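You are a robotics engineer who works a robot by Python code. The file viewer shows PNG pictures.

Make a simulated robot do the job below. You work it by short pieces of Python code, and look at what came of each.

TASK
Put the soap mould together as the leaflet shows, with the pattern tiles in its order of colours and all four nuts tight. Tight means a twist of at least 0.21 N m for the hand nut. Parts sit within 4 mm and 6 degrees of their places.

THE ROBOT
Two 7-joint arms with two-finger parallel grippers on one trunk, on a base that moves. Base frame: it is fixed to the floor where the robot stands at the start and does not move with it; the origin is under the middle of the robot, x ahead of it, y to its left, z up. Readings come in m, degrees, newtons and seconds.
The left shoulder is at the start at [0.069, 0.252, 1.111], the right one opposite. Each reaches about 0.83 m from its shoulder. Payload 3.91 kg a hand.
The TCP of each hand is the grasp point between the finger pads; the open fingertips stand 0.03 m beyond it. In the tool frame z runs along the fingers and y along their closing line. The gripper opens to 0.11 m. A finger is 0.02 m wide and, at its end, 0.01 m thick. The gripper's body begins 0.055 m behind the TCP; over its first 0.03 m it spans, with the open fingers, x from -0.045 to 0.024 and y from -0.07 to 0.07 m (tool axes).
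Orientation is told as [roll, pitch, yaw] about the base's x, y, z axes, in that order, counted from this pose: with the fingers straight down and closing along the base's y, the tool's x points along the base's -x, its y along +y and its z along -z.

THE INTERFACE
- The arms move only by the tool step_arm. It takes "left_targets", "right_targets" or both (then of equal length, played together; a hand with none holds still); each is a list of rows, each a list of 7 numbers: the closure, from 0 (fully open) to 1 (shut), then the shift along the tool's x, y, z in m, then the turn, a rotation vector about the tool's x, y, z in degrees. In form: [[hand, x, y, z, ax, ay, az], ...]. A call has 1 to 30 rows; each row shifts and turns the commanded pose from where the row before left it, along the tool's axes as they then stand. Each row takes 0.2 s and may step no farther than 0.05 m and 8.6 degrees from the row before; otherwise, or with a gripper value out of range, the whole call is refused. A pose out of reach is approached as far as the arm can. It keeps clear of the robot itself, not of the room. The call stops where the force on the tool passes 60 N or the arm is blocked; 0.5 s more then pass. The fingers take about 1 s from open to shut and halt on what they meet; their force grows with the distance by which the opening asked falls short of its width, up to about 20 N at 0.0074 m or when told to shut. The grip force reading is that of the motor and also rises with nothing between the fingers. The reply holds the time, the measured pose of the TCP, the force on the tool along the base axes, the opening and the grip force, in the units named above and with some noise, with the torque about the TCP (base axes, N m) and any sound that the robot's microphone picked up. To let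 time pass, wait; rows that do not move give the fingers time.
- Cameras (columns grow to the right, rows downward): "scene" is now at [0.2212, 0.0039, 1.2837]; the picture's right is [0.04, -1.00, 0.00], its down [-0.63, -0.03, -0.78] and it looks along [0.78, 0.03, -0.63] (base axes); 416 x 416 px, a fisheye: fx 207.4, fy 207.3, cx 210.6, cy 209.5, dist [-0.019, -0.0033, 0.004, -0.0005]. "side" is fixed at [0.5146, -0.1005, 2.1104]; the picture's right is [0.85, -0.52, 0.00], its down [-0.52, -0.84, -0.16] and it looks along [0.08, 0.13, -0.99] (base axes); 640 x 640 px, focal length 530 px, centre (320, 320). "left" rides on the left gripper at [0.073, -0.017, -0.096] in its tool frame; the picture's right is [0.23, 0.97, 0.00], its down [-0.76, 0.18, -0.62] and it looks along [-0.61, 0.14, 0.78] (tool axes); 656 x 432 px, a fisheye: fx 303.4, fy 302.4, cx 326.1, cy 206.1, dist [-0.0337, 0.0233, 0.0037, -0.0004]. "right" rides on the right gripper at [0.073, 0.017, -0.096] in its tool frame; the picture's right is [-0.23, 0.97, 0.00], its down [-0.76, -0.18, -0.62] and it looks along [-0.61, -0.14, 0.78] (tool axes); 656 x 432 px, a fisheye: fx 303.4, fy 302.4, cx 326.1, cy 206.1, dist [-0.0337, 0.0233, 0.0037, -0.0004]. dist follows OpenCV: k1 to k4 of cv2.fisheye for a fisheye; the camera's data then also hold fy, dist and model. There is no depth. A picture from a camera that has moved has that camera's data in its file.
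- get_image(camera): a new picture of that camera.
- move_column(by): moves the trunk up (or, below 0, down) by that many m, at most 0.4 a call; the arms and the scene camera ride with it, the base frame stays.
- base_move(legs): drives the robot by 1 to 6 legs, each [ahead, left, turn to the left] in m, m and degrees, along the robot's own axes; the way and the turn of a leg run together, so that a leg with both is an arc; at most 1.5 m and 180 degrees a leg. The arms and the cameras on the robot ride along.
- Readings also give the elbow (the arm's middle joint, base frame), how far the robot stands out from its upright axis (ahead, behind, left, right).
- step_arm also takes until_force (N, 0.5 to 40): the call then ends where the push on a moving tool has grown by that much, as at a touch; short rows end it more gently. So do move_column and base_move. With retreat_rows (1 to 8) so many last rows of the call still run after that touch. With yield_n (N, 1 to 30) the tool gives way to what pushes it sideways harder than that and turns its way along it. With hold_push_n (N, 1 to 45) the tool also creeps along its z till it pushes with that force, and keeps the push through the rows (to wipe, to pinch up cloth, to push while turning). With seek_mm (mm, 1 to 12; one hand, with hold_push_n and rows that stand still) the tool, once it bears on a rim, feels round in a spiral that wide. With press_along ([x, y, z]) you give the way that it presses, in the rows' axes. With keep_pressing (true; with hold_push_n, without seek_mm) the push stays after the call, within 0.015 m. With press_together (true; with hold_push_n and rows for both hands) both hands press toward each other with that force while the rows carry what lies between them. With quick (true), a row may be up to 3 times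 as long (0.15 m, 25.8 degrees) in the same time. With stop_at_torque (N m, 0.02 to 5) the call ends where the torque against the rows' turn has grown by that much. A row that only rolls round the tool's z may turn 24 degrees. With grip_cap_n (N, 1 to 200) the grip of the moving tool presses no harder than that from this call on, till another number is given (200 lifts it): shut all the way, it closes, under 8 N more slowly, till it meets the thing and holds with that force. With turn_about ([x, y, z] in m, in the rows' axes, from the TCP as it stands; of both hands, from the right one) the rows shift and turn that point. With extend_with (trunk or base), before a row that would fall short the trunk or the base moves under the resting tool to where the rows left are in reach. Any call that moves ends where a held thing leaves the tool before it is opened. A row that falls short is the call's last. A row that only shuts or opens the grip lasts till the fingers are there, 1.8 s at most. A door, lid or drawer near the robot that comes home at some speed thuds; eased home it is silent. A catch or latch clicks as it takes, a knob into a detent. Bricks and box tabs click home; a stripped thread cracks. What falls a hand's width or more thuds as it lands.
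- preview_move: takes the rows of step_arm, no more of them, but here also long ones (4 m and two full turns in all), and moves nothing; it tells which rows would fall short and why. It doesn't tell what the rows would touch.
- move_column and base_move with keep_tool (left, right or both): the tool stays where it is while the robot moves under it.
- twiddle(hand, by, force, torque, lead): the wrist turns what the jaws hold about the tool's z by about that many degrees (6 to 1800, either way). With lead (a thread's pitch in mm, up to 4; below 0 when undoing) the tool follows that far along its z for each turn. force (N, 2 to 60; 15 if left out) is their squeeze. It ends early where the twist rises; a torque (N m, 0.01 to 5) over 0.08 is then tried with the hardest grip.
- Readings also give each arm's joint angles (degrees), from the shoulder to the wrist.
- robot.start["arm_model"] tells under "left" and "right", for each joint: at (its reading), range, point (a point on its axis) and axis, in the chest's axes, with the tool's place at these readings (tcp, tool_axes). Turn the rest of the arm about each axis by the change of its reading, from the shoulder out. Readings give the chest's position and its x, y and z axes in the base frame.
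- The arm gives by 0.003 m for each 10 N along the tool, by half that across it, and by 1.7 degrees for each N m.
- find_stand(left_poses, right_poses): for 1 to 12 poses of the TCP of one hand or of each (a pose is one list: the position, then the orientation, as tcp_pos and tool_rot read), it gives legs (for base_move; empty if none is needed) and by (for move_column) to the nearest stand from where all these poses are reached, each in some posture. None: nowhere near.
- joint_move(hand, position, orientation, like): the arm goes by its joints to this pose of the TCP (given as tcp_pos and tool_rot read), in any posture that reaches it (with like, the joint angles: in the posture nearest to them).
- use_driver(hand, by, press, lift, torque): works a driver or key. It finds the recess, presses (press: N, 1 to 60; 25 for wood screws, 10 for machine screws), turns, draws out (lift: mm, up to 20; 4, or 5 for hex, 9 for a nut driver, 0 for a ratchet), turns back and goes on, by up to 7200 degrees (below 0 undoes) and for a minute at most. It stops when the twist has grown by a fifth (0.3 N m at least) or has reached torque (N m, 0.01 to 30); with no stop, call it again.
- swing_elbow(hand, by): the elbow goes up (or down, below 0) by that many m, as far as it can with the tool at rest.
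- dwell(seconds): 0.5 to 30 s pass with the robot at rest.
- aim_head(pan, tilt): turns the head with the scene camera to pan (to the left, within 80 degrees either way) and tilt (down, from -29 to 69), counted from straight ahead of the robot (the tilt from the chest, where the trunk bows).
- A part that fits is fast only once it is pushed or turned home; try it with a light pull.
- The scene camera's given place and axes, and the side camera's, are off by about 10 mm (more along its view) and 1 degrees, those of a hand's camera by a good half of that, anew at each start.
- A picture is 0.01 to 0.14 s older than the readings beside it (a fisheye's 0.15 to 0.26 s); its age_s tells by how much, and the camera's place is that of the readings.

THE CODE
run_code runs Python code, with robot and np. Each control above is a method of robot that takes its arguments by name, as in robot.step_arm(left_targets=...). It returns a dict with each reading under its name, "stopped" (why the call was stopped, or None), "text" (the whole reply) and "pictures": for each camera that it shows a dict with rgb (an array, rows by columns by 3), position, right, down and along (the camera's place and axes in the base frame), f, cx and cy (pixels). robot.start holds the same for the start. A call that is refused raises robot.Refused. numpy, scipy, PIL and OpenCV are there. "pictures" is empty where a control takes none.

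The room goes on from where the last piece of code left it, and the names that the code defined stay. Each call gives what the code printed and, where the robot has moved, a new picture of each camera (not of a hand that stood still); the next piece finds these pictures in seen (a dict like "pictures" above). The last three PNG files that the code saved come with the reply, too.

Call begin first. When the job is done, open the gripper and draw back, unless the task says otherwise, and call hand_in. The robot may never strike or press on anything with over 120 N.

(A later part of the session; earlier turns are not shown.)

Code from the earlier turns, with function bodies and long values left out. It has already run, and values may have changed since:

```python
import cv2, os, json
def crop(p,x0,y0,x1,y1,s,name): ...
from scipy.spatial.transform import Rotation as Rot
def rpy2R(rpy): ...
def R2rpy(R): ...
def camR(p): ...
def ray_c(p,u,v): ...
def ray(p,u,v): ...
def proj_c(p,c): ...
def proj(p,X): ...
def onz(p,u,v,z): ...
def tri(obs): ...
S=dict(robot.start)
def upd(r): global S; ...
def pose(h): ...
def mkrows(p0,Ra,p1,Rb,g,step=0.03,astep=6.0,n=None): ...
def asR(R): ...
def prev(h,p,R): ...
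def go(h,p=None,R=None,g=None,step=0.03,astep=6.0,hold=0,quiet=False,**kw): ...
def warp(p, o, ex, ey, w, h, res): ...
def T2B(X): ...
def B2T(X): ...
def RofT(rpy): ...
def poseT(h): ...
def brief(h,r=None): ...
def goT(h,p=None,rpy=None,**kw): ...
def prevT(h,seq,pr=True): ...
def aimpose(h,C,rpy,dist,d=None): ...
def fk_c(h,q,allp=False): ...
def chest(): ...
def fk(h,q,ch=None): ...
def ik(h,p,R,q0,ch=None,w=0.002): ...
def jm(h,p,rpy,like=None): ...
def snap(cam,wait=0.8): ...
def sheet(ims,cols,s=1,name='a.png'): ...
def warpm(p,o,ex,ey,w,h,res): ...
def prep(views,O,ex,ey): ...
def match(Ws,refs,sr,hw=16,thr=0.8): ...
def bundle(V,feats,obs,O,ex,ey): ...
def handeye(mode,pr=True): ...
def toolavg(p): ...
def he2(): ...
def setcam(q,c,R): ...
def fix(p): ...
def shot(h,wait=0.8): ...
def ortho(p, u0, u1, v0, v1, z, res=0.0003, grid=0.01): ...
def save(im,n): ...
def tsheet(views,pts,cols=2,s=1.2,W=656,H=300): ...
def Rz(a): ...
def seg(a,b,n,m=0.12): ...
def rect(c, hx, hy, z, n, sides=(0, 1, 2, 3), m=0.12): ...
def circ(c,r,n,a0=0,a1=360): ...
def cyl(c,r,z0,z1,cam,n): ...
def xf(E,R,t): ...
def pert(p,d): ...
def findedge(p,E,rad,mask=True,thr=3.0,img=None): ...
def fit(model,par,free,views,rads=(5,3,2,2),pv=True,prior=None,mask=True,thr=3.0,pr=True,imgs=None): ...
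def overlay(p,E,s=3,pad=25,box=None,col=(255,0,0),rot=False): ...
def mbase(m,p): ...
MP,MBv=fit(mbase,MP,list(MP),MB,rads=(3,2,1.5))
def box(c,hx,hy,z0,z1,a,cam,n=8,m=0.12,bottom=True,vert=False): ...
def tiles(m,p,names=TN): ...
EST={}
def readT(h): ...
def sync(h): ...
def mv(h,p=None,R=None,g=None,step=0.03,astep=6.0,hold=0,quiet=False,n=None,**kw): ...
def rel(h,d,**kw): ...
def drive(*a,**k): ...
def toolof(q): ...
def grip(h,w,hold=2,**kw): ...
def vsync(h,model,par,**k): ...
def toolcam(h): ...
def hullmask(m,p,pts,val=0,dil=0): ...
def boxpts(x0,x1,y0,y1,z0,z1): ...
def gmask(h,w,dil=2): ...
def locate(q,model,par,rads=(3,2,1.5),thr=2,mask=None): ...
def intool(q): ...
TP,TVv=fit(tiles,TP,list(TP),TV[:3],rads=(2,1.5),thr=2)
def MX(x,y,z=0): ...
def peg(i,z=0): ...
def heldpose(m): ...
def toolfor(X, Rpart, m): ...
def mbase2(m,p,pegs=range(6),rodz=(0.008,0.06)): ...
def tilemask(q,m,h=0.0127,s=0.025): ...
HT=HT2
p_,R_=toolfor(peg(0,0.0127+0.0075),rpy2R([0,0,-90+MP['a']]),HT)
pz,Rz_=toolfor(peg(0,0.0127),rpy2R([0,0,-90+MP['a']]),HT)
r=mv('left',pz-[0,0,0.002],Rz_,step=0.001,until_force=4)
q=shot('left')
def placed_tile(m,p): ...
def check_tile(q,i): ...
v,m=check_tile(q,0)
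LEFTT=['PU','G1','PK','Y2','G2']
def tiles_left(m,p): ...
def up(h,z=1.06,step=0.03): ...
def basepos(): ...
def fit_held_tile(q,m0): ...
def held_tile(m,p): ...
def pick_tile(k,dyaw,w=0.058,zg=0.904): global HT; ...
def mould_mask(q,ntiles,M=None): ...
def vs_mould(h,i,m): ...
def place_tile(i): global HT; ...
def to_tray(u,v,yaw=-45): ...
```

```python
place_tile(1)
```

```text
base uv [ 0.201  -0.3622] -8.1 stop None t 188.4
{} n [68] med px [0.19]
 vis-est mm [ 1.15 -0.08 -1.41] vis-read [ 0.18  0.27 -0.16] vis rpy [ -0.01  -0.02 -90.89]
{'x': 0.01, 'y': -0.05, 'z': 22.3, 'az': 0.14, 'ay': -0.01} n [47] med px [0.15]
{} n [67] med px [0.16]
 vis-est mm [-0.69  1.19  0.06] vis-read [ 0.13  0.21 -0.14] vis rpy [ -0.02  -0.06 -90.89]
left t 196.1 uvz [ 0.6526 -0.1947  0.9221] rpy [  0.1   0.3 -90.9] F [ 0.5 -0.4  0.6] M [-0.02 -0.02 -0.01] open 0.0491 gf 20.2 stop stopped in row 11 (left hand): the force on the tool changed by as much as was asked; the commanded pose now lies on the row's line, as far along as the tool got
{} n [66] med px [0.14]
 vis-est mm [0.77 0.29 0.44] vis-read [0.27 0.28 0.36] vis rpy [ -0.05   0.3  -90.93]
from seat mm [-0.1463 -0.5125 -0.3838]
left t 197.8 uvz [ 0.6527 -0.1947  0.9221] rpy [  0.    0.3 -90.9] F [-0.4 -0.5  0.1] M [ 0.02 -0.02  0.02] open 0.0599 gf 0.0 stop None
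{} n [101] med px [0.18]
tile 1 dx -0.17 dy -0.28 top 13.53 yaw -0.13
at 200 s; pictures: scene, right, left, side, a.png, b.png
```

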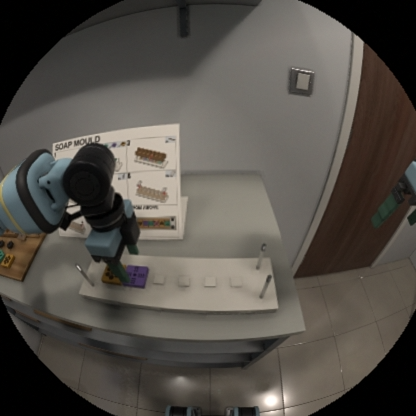

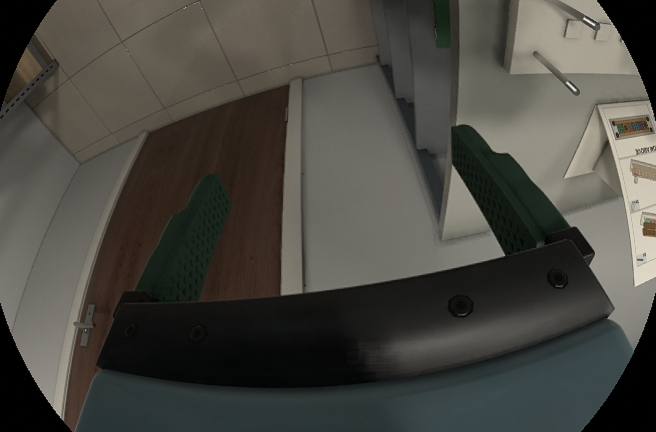

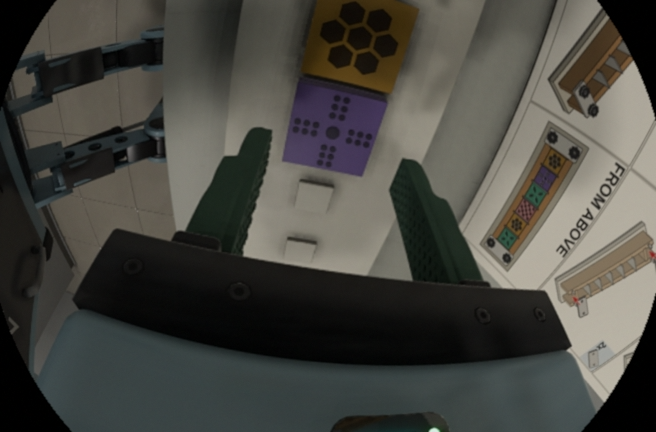

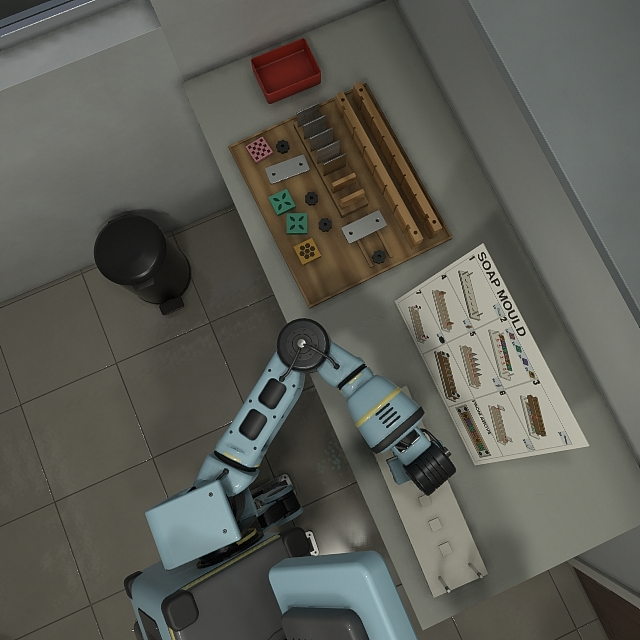

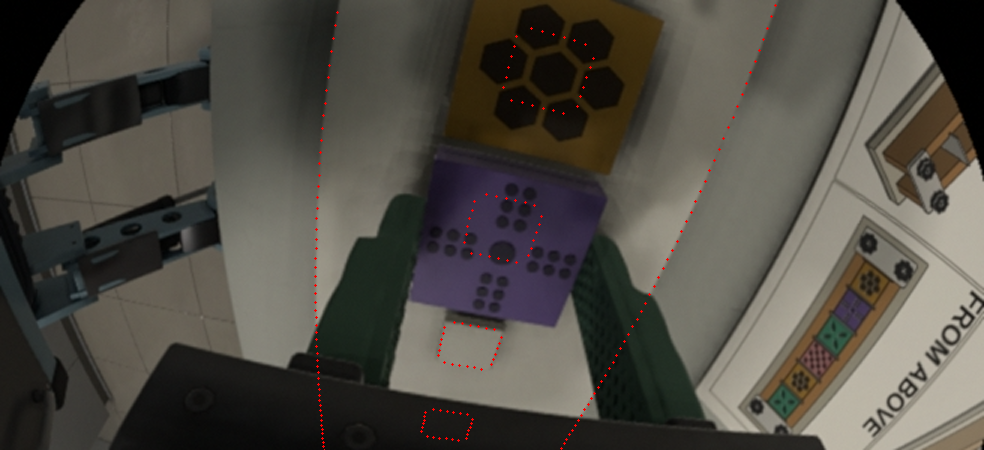

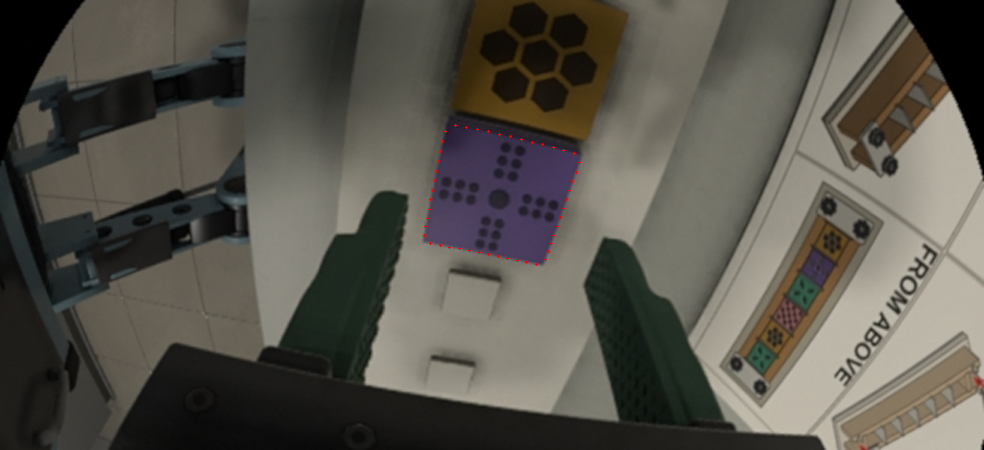

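```python
up('left',1.06);b=basepos();mv('left',[b[0]+0.455,b[1]+0.3,1.06],[0,0,-90],quiet=True)
print(S['right_joint angles'],poseT('right'))
q_,e=ik('right',T2B([0.58,-0.66,1.10]),RofT([0,-20,0]),np.array([135,50,-75,102,102,-105,55.]));print(q_,e)
jm('right',[0.58,-0.66,1.10],[0,-20,0],like=q_);sync('right')
tgt=aimpose('right',peg(1,0.0)+[-0.025,0,0],[0,-48,40],0.19);print(tgt)
prevT('right',[([0.52,-0.45,1.06],[0,-48,40]),(tgt,[0,-48,40])])
```

```text
[133.6, 72.1, -73.4, 123.3, -81.1, 103.7, -127.5] (array([ 0.6232, -0.7063,  1.0994]), array([ -0.1, -15.3,  -0.4]))
[ 136.2237   71.0967  -71.597   135.6146  101.0251 -101.7594   65.6099] 0.0005710428169823745
right t 208.6 uvz [ 0.5799 -0.66    1.1005] rpy [ -0.1 -19.9  -0. ] F [-0.3 -0.2 -0.6] M [0. 0. 0.] open 0.1102 gf 0.1 stop None
[136.0, 70.7, -69.9, 135.4, 101.6, -102.9, 65.9]
[ 0.5795 -0.2224  0.9431]
right hand would fall short: row 1, 2 (row 1: joint 4 at its end (1 is at the shoulder); short by 0.165 m and 36.0 degrees; another posture of the arm reaches the last pose; with extend_with the robot looks for a place from which the rows are in reach)
at 209 s; pictures: scene, right, left, side
```

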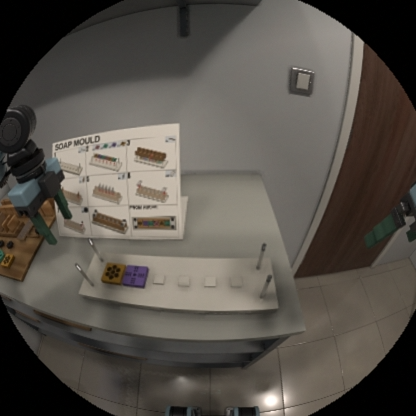

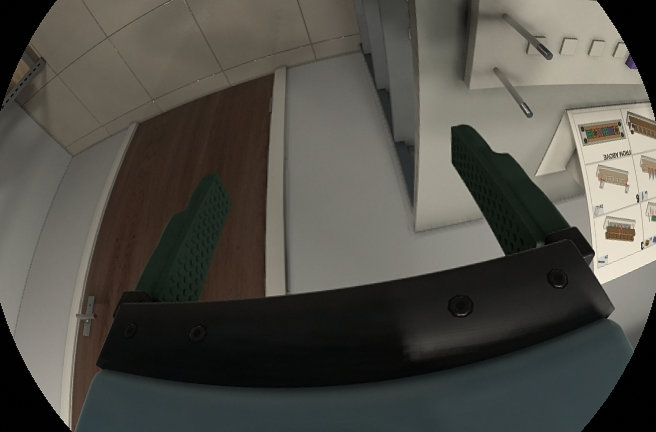

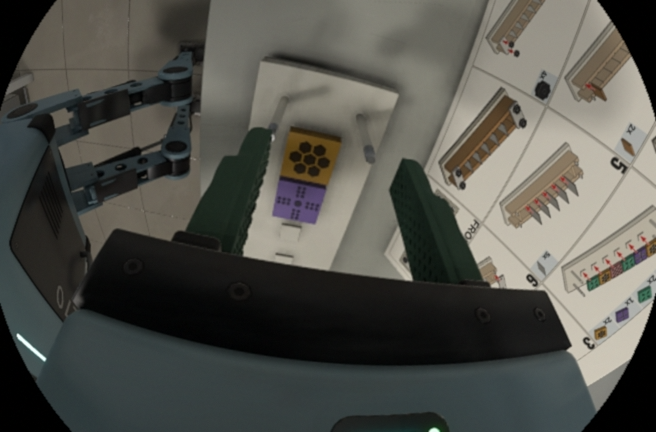

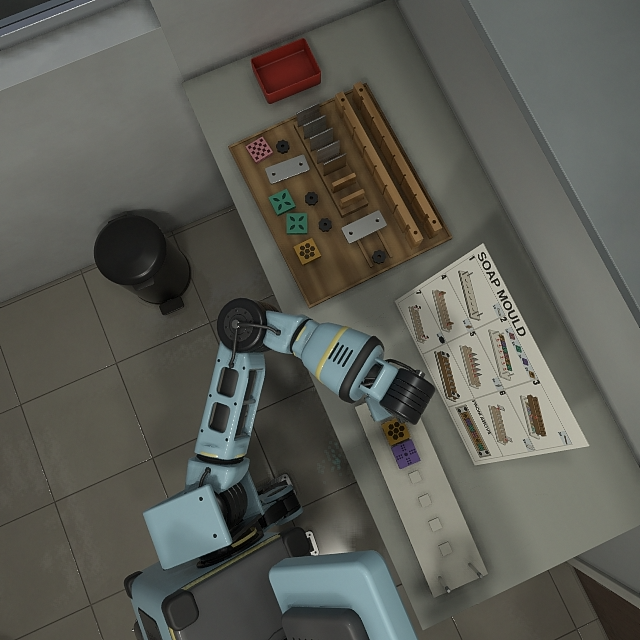

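```python
rp=[0,-35,70]
tgt=aimpose('right',peg(1,0.0)+[0,-0.025,0],rp,0.19);print(tgt)
r=prevT('right',[([0.64,-0.45,1.08],[0,-20,60]),([tgt[0],tgt[1],1.06],rp),(tgt,rp)])
if 'every row' in r['text']:
    mv('right',[0.64,-0.45,1.08],[0,-20,60]);mv('right',[tgt[0],tgt[1],1.06],rp);mv('right',tgt,rp,step=0.02)
    q=shot('right');a,A,v=locate(q,mbase2,MP,mask=mould_mask(q,2))
    E=np.vstack([xf(rect([0,0],0.025,0.025,z,10,sides=s),Rz(MP['a']),peg(i)) for i in(0,1) for z,s in((0,(0,3) if i else (0,)),(0.0135,(0,1,2,3)))])
    save(overlay(v,E,s=8),'a.png')
```

```text
[ 0.6302 -0.2548  0.9542]
every row is in reach
right t 211.4 uvz [ 0.6396 -0.4483  1.0787] rpy [ -0.1 -20.2  60.2] F [ 0.2 -0.6  0.2] M [-0.01 -0.    0.02] open 0.1102 gf 0.0 stop None
right t 213.2 uvz [ 0.6304 -0.2543  1.06  ] rpy [ -0.3 -35.2  70.1] F [-0.1  1.  -0.4] M [-0.01 -0.    0.01] open 0.1102 gf 0.1 stop None
right t 214.9 uvz [ 0.6312 -0.254   0.954 ] rpy [ -0.3 -35.3  70.1] F [ 0.  -0.3 -0.6] M [ 0.02 -0.02 -0.01] open 0.1102 gf 0.0 stop None
{} n [249] med px [0.21]
at 216 s; pictures: scene, right, side, a.png
```

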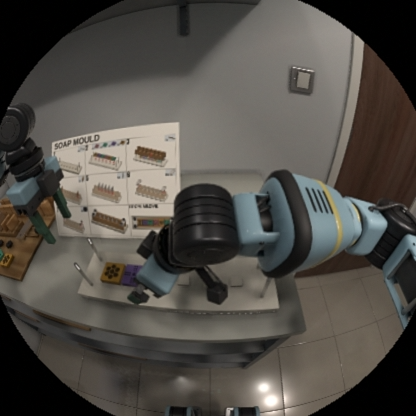

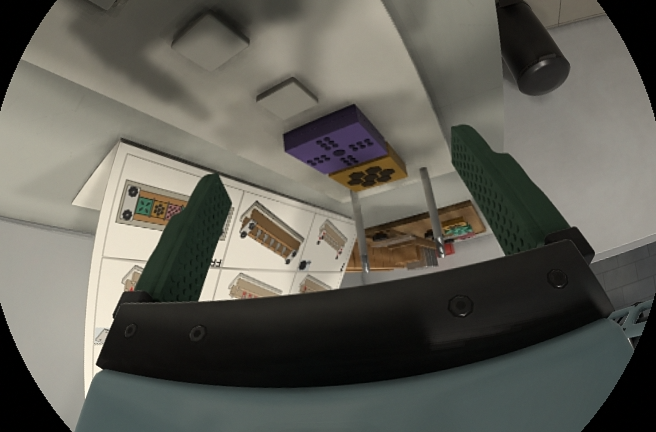

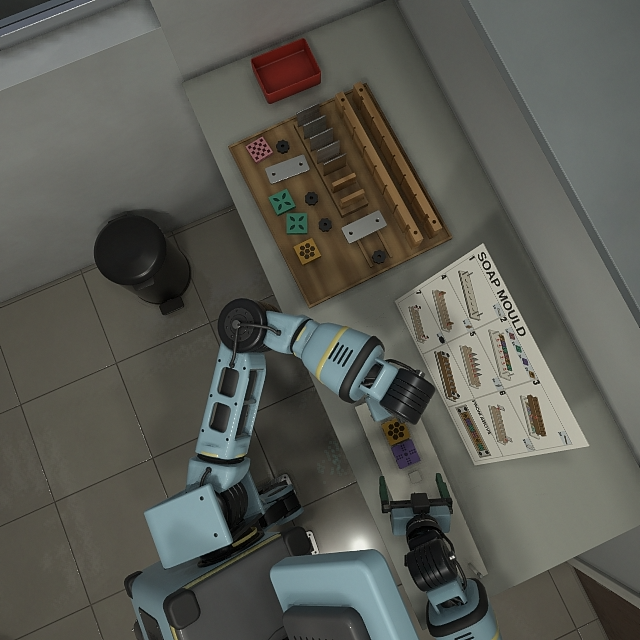

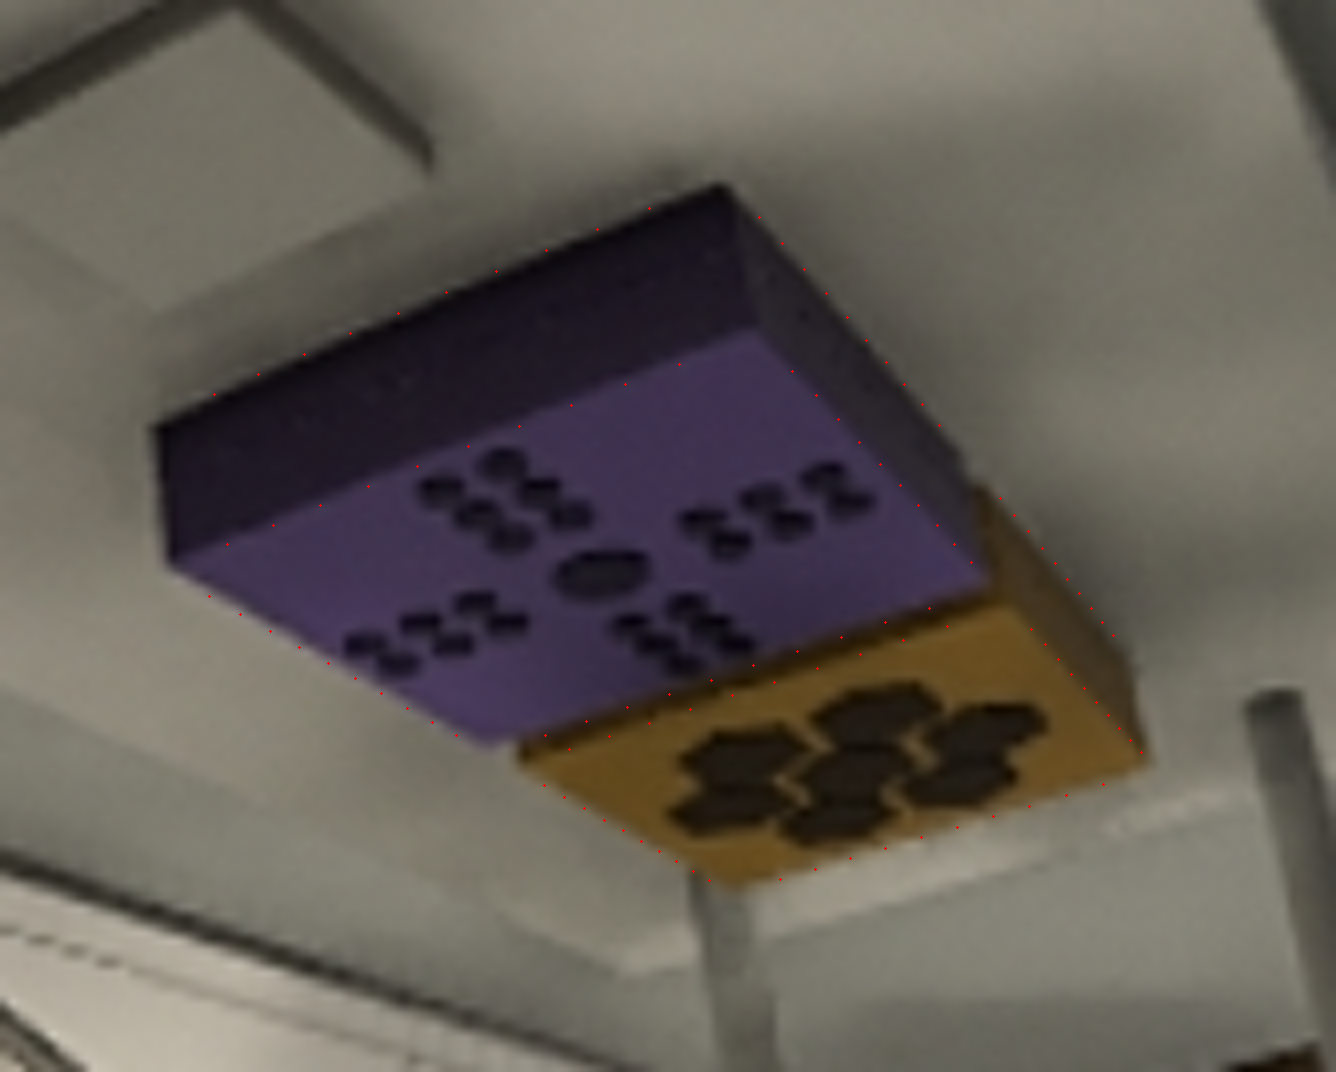

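```python
def park_right():
    up('right',1.09);b=basepos();mv('right',[b[0]+0.42,b[1]-0.33,1.10],[0,-15,30],astep=8,quiet=True)
park_right()
to_tray(0.20,0.15,-90)
pick_tile('G1',-90)
```

```text
base uv [0.203 0.156] -7.7 stop None t 227.2
{} n [83] med px [0.12]
 vis-est mm [1.29 0.7  0.1 ] vis rpy [   0.07   -0.19 -111.96]
left t 232.4 uvz [0.6387 0.4037 0.9035] rpy [  -0.1    0.3 -112.5] F [ 0.5  0.5 -0.3] M [ 0.01 -0.01 -0.01] open 0.058 gf 0.1 stop None
left t 233.4 uvz [0.6387 0.4037 0.9035] rpy [  -0.1    0.3 -112.5] F [-0.4 -0.2 -0.7] M [-0.03 -0.05  0.01] open 0.0493 gf 20.4 stop None
{'x': -0.0, 'y': -0.09, 'z': 21.47, 'az': -0.11, 'ay': 0.03} n [47] med px [0.13]
at 235 s; pictures: scene, right, left, side, a.png, b.png
```

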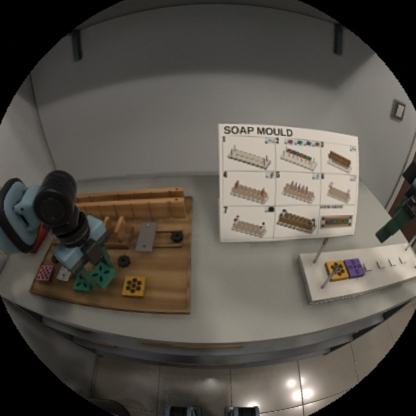

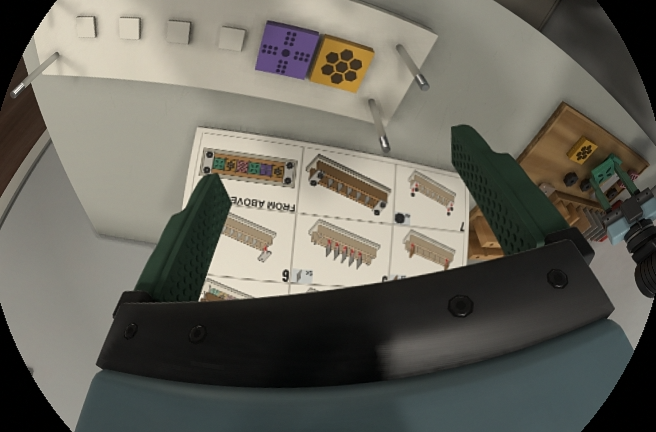

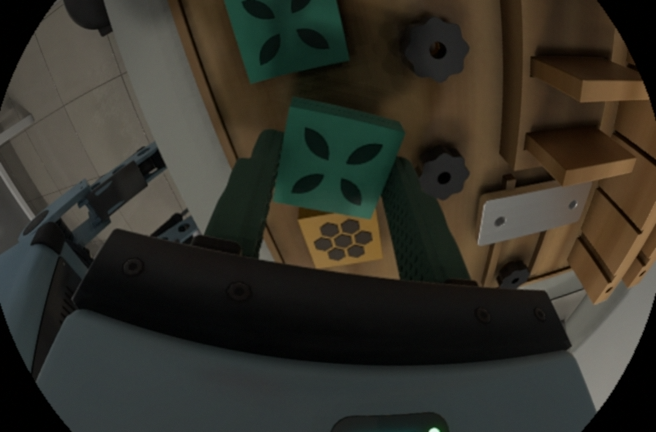

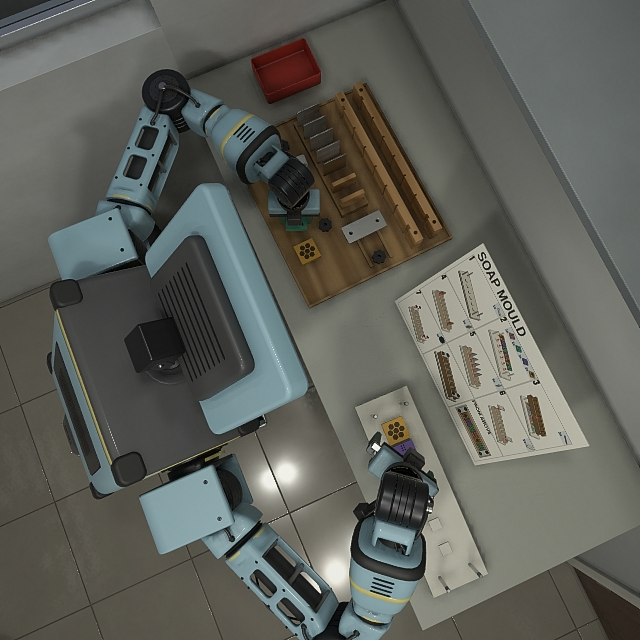

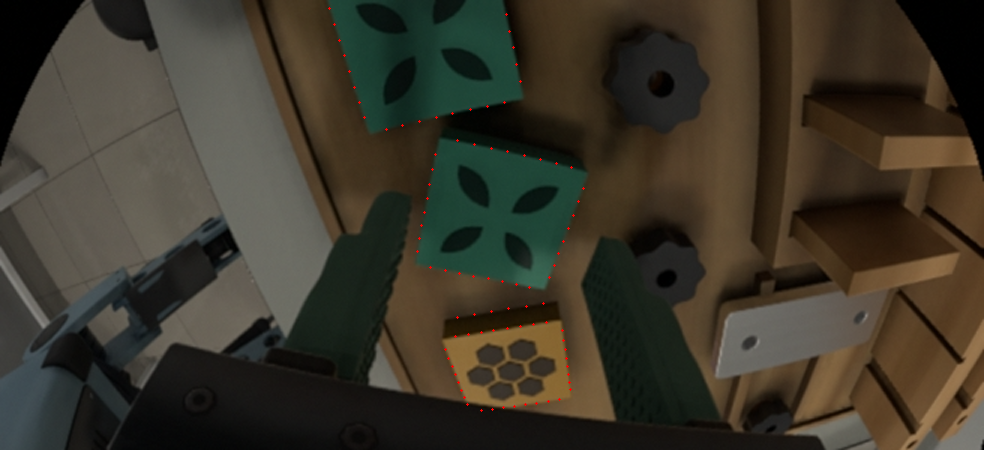

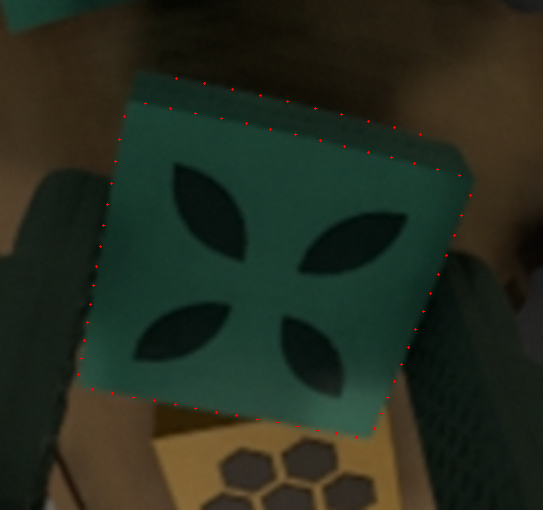

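```python
def held_tile(m,p):
    R=Rot.from_euler('xyz',[m['ax'],m['ay'],m['az']],degrees=True).as_matrix()
    E=[rect([0,0],0.02493,0.02493,0,14,m=0.05),rect([0,0],0.02493,0.02493,0.0123,10,sides=(2,))]
    return xf(np.vstack(E),R,np.array([m['x'],m['y'],m['z']]))
ok=place_tile(2)
if ok:
    os.replace('b.png','c.png')
    to_tray(0.20,0.16,0)
    prevT('left',[([TP['uPK'],TP['vPK'],1.03],[0,0,9.5]),([TP['uPK'],TP['vPK'],0.904],[0,0,9.5])])
    pick_tile('PK',0);print(B2T(S['left_elbow']),S['stands out'])
```

```text
! off by [-1.9  0.6 -2.3] 0.24
base uv [ 0.1906 -0.4231] -8.2 stop None t 243.1
{} n [69] med px [0.18]
 vis-est mm [-0.03  1.42  1.19] vis-read [ 0.14  0.48 -1.11] vis rpy [ -0.12   0.12 -91.02]
{'x': 0.28, 'y': -0.12, 'z': 21.32, 'az': 0.22, 'ay': 0.03} n [47] med px [0.19]
{} n [68] med px [0.19]
 vis-est mm [ 0.27 -0.29 -0.67] vis-read [-0.28  0.46 -0.7 ] vis rpy [  0.31  -0.29 -90.5 ]
left t 250.9 uvz [ 0.6529 -0.2487  0.9205] rpy [ -0.1   0.2 -90.6] F [-0.2  0.2 -0.2] M [0.01 0.   0.03] open 0.0493 gf 19.6 stop stopped in row 11 (left hand): the force on the tool changed by as much as was asked; the commanded pose now lies on the row's line, as far along as the tool got
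{} n [67] med px [0.22]
 vis-est mm [ 0.18 -0.02  1.24] vis-read [0.23 0.03 0.01] vis rpy [ -0.11   0.21 -90.51]
from seat mm [ 0.2542 -0.004  -0.1994]
left t 252.6 uvz [ 0.6529 -0.2487  0.9205] rpy [ -0.1   0.2 -90.6] F [ 0.4 -0.4 -0.9] M [ 0.01  0.   -0.02] open 0.0604 gf 0.1 stop None
{} n [102] med px [0.16]
tile 2 dx 0.36 dy -0.65 top 13.08 yaw 0.39
base uv [0.2065 0.1591] -8.2 stop None t 263.8
every row is in reach
  ! off by [-0.6 -3.1 -0.1] 0.12
{} n [62] med px [0.15]
 vis-est mm [ 0.65 -0.79  1.36] vis rpy [-0.17 -0.03  9.55]
left t 270.1 uvz [0.6265 0.6169 0.9034] rpy [ 0.4 -0.1  9.7] F [-0.1 -0.   0.3] M [ 0.01 -0.01  0.01] open 0.058 gf 0.1 stop None
left t 271.1 uvz [0.6283 0.6153 0.9027] rpy [ 0.4 -0.1  9.6] F [-0.5 -0.5  0.6] M [-0.    0.02  0.  ] open 0.0491 gf 20.0 stop None
{'x': -0.05, 'y': 0.12, 'z': 21.05, 'az': -0.6, 'ay': 0.06} n [47] med px [0.17]
[0.3464 0.7379 1.1184] [0.473, 0.299, 0.644, 0.633]
at 273 s; pictures: scene, right, left, side, c.png, a.png, b.png
```

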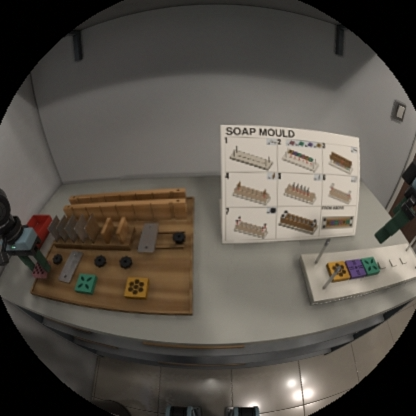

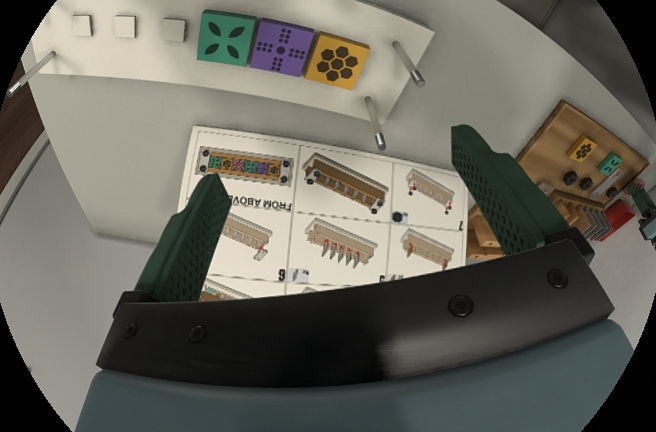

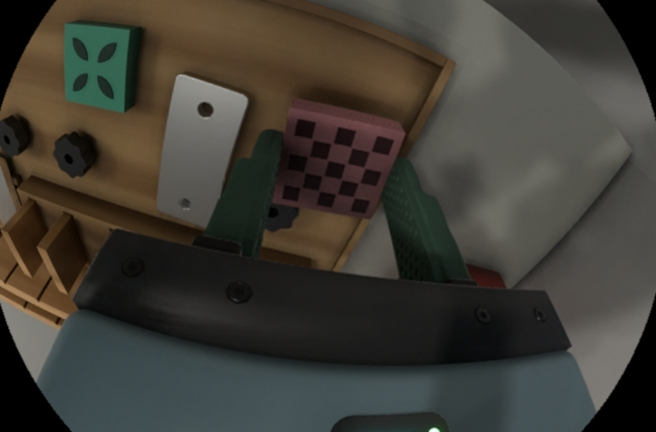

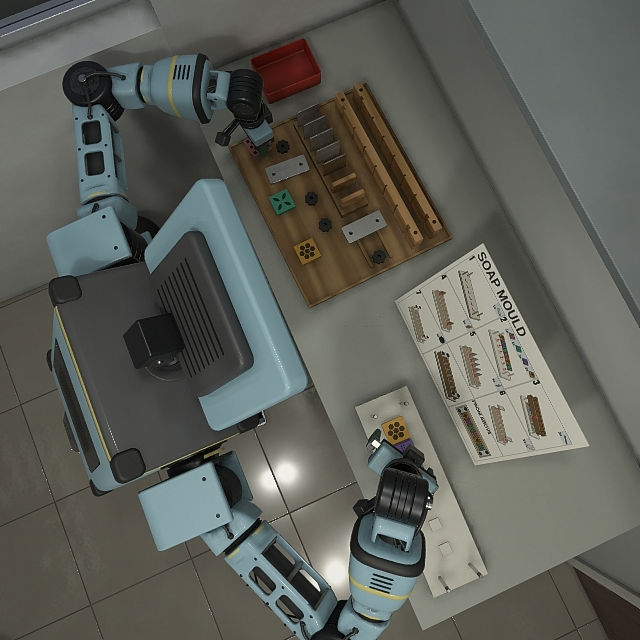

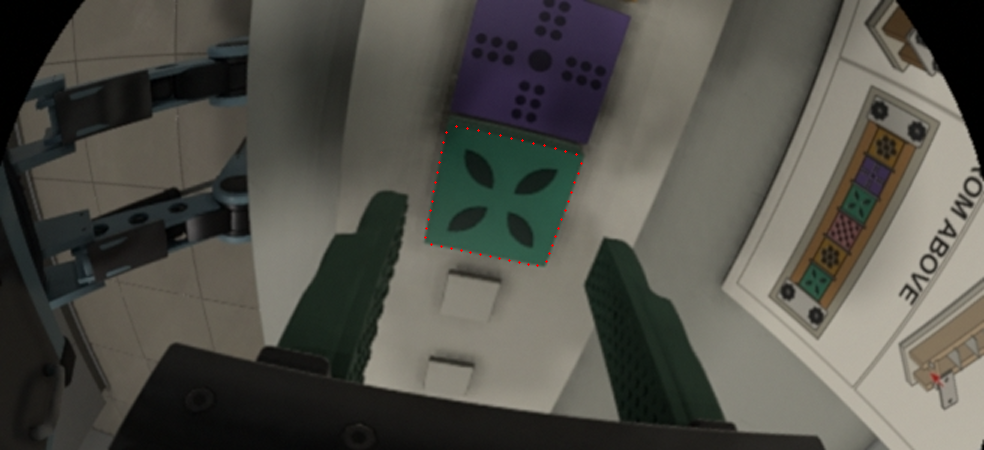

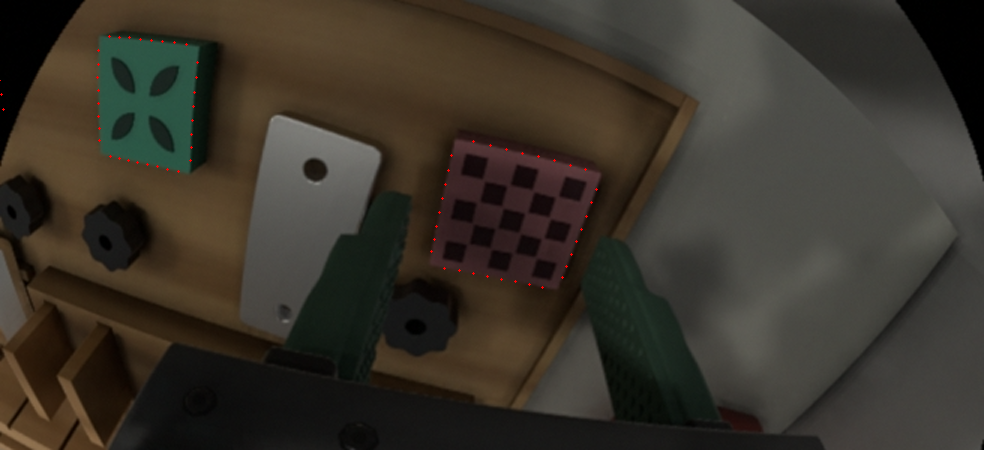

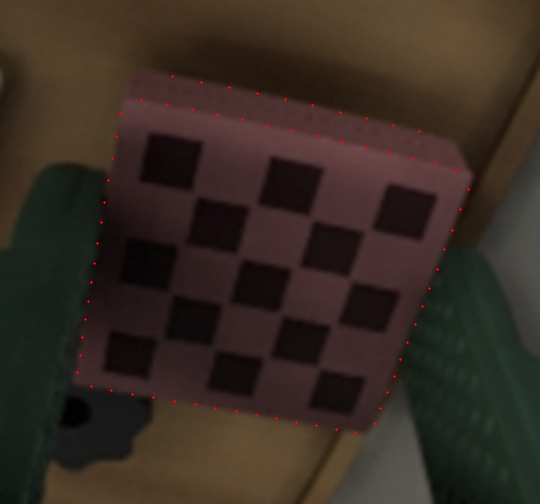

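```python
ok=place_tile(3)
if ok:
    os.replace('b.png','c.png')
    to_tray(0.20,0.13,-90)
    pick_tile('Y2',-90)
```

```text
base uv [ 0.1976 -0.4745] -8.1 stop None t 283.4
{} n [69] med px [0.23]
 vis-est mm [ 0.91 -1.15 -1.55] vis-read [ 0.46  0.56 -0.49] vis rpy [ -0.09   0.13 -91.31]
{'x': -0.42, 'y': -0.03, 'z': 21.63, 'az': -0.13, 'ay': 0.07} n [48] med px [0.13]
{} n [68] med px [0.29]
 vis-est mm [ 0.82  0.11 -0.29] vis-read [0.12 0.46 0.18] vis rpy [  0.01  -0.36 -91.31]
left t 291.3 uvz [ 0.6495 -0.3028  0.9217] rpy [  0.2   0.  -90.9] F [0.3 0.7 0.4] M [-0.01 -0.02  0.  ] open 0.0491 gf 20.6 stop stopped in row 11 (left hand): the force on the tool changed by as much as was asked; the commanded pose now lies on the row's line, as far along as the tool got
{} n [69] med px [0.24]
 vis-est mm [1.87 0.75 0.07] vis-read [ 1.43 -0.04  0.26] vis rpy [  0.19  -0.03 -90.82]
from seat mm [-0.4538  0.607  -0.4793]
left t 293.0 uvz [ 0.6495 -0.3027  0.9217] rpy [  0.2   0.  -90.9] F [-0.4  0.2  0.1] M [ 0.03 -0.04 -0.01] open 0.0602 gf 0.1 stop None
{} n [100] med px [0.15]
tile 3 dx -0.23 dy 0.13 top 13.22 yaw 0.07
base uv [0.1979 0.1316] -8.0 stop None t 302.6
{} n [32] med px [0.16]
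 vis-est mm [-0.19 -1.14  2.01] vis rpy [ -0.22   0.02 -86.84]
left t 307.6 uvz [0.6354 0.3271 0.9022] rpy [  0.3   0.1 -86.8] F [0.2 0.9 0.4] M [-0.    0.01  0.01] open 0.0581 gf 0.0 stop None
left t 308.5 uvz [0.6355 0.327  0.9021] rpy [  0.4  -0.  -86.8] F [ 0.1  0.6 -0.2] M [-0.01 -0.02  0.  ] open 0.0496 gf 18.8 stop None
{'x': -0.76, 'y': 0.06, 'z': 21.54, 'az': -0.26, 'ay': 0.05} n [48] med px [0.27]
at 310 s; pictures: scene, right, left, side, c.png, a.png, b.png
```

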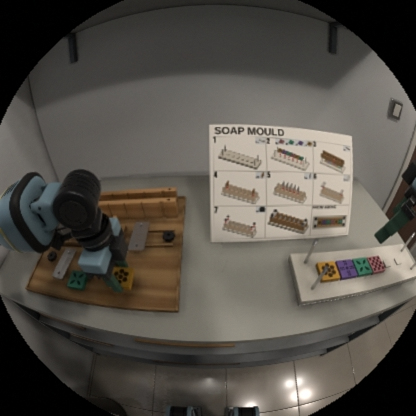

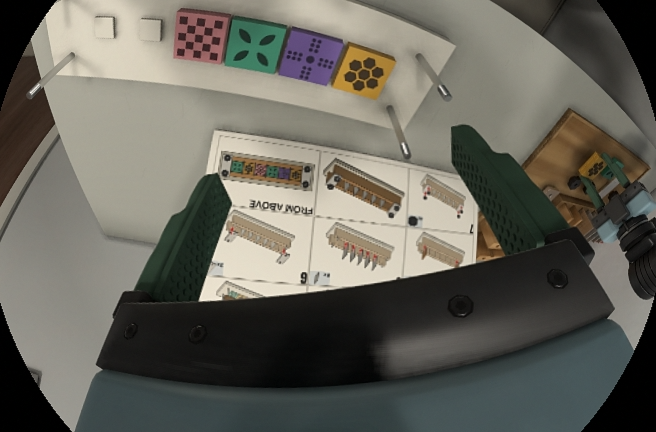

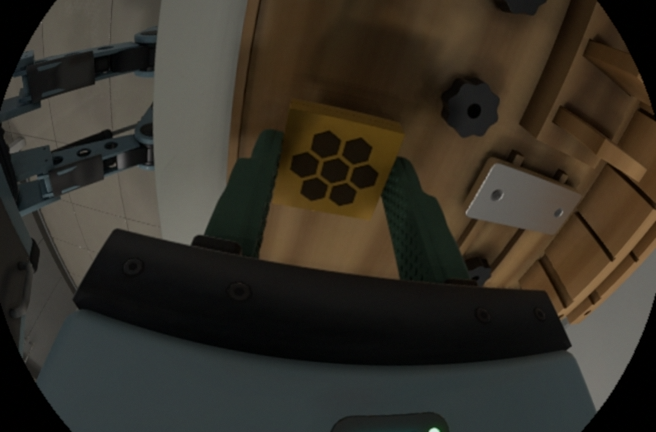

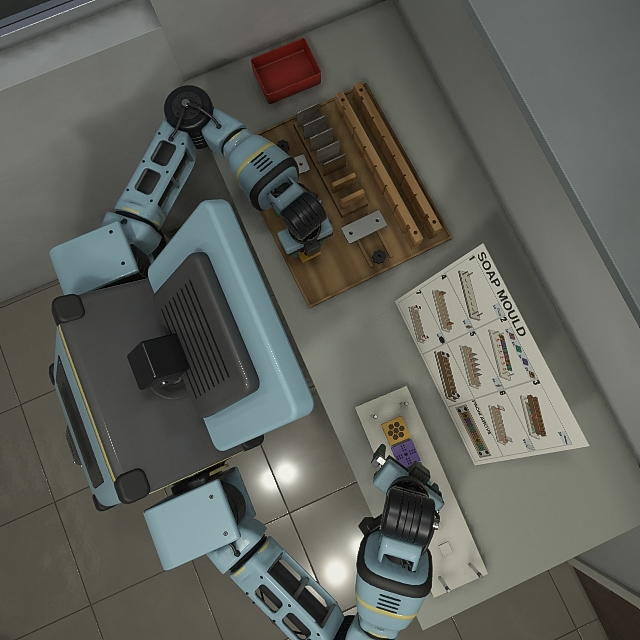

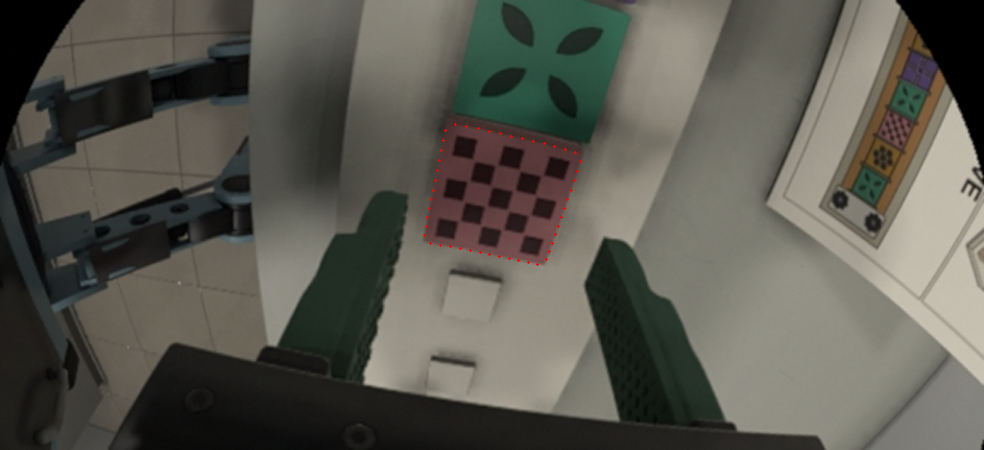

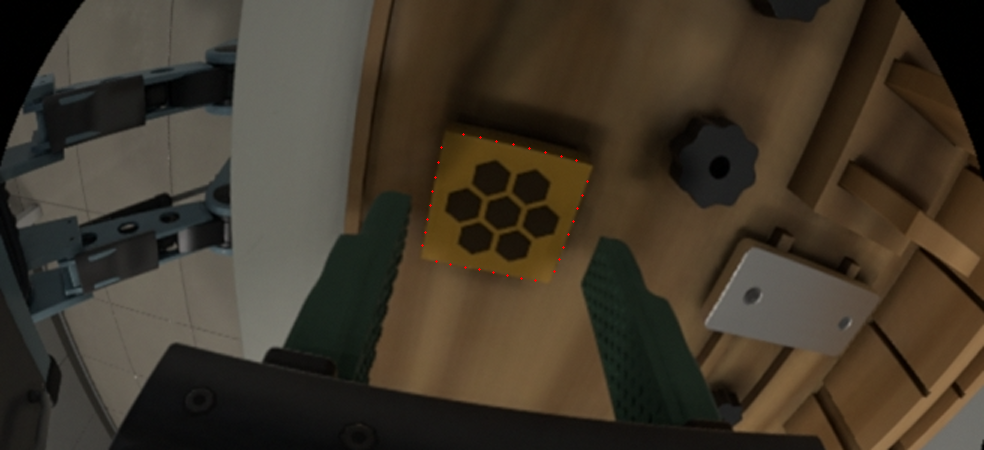

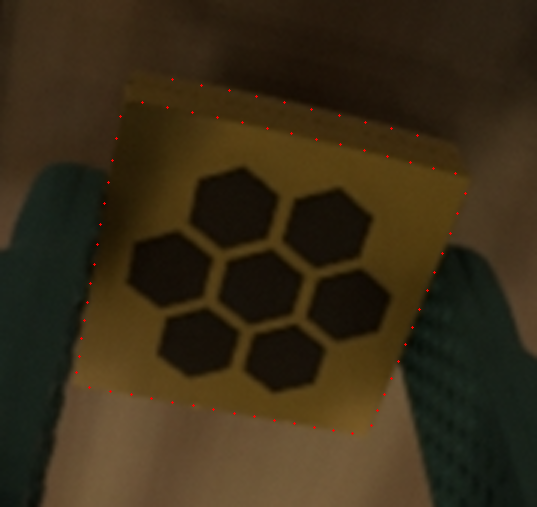

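```python
ok=place_tile(4)
if ok:
    os.replace('b.png','c.png')
    to_tray(0.20,0.15,-90)
    pick_tile('G2',-90)
```

```text
base uv [ 0.2014 -0.5353] -8.1 stop None t 318.8
{} n [63] med px [0.12]
 vis-est mm [ 0.39  1.51 -0.61] vis-read [ 0.59  0.21 -0.03] vis rpy [  0.2    0.11 -91.11]
{'x': -0.71, 'y': -0.01, 'z': 21.51, 'az': -0.15, 'ay': 0.05} n [48] med px [0.14]
{} n [70] med px [0.15]
 vis-est mm [ 0.04  0.48 -0.08] vis-read [ 0.89  0.47 -0.53] vis rpy [ -0.01  -0.22 -91.15]
left t 326.6 uvz [ 0.6512 -0.3582  0.9224] rpy [  0.   -0.2 -91.2] F [-0.2 -1.3  0.8] M [-0.   -0.06 -0.04] open 0.0496 gf 19.5 stop stopped in row 11 (left hand): the force on the tool changed by as much as was asked; the commanded pose now lies on the row's line, as far along as the tool got
{} n [69] med px [0.19]
 vis-est mm [-0.05  0.87 -0.7 ] vis-read [ 0.33  0.66 -0.54] vis rpy [ -0.03  -0.15 -91.16]
from seat mm [ 0.2061 -0.385  -0.4329]
left t 328.3 uvz [ 0.6512 -0.3582  0.9224] rpy [  0.    0.  -90.9] F [ 0.3  0.6 -0.7] M [0.04 0.02 0.  ] open 0.0605 gf 0.1 stop None
{} n [87] med px [0.15]
tile 4 dx 0.34 dy -0.73 top 13.10 yaw 0.08
base uv [0.2012 0.1544] -8.4 stop None t 338.4
{} n [32] med px [0.22]
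 vis-est mm [ 0.35 -0.65  1.26] vis rpy [  0.03   0.08 -86.93]
left t 343.8 uvz [0.6268 0.4691 0.9029] rpy [  0.    0.2 -86.3] F [ 0.4  0.4 -0.6] M [-0.01  0.01  0.02] open 0.0585 gf 0.1 stop None
left t 344.8 uvz [0.6268 0.4689 0.903 ] rpy [  0.1   0.2 -86.3] F [-0.6  0.   0.4] M [-0.05 -0.04 -0.01] open 0.0488 gf 20.2 stop None
{'x': -0.62, 'y': 0.0, 'z': 22.48, 'az': 0.09, 'ay': 0.07} n [47] med px [0.27]
at 347 s; pictures: scene, right, left, side, c.png, a.png, b.png
```

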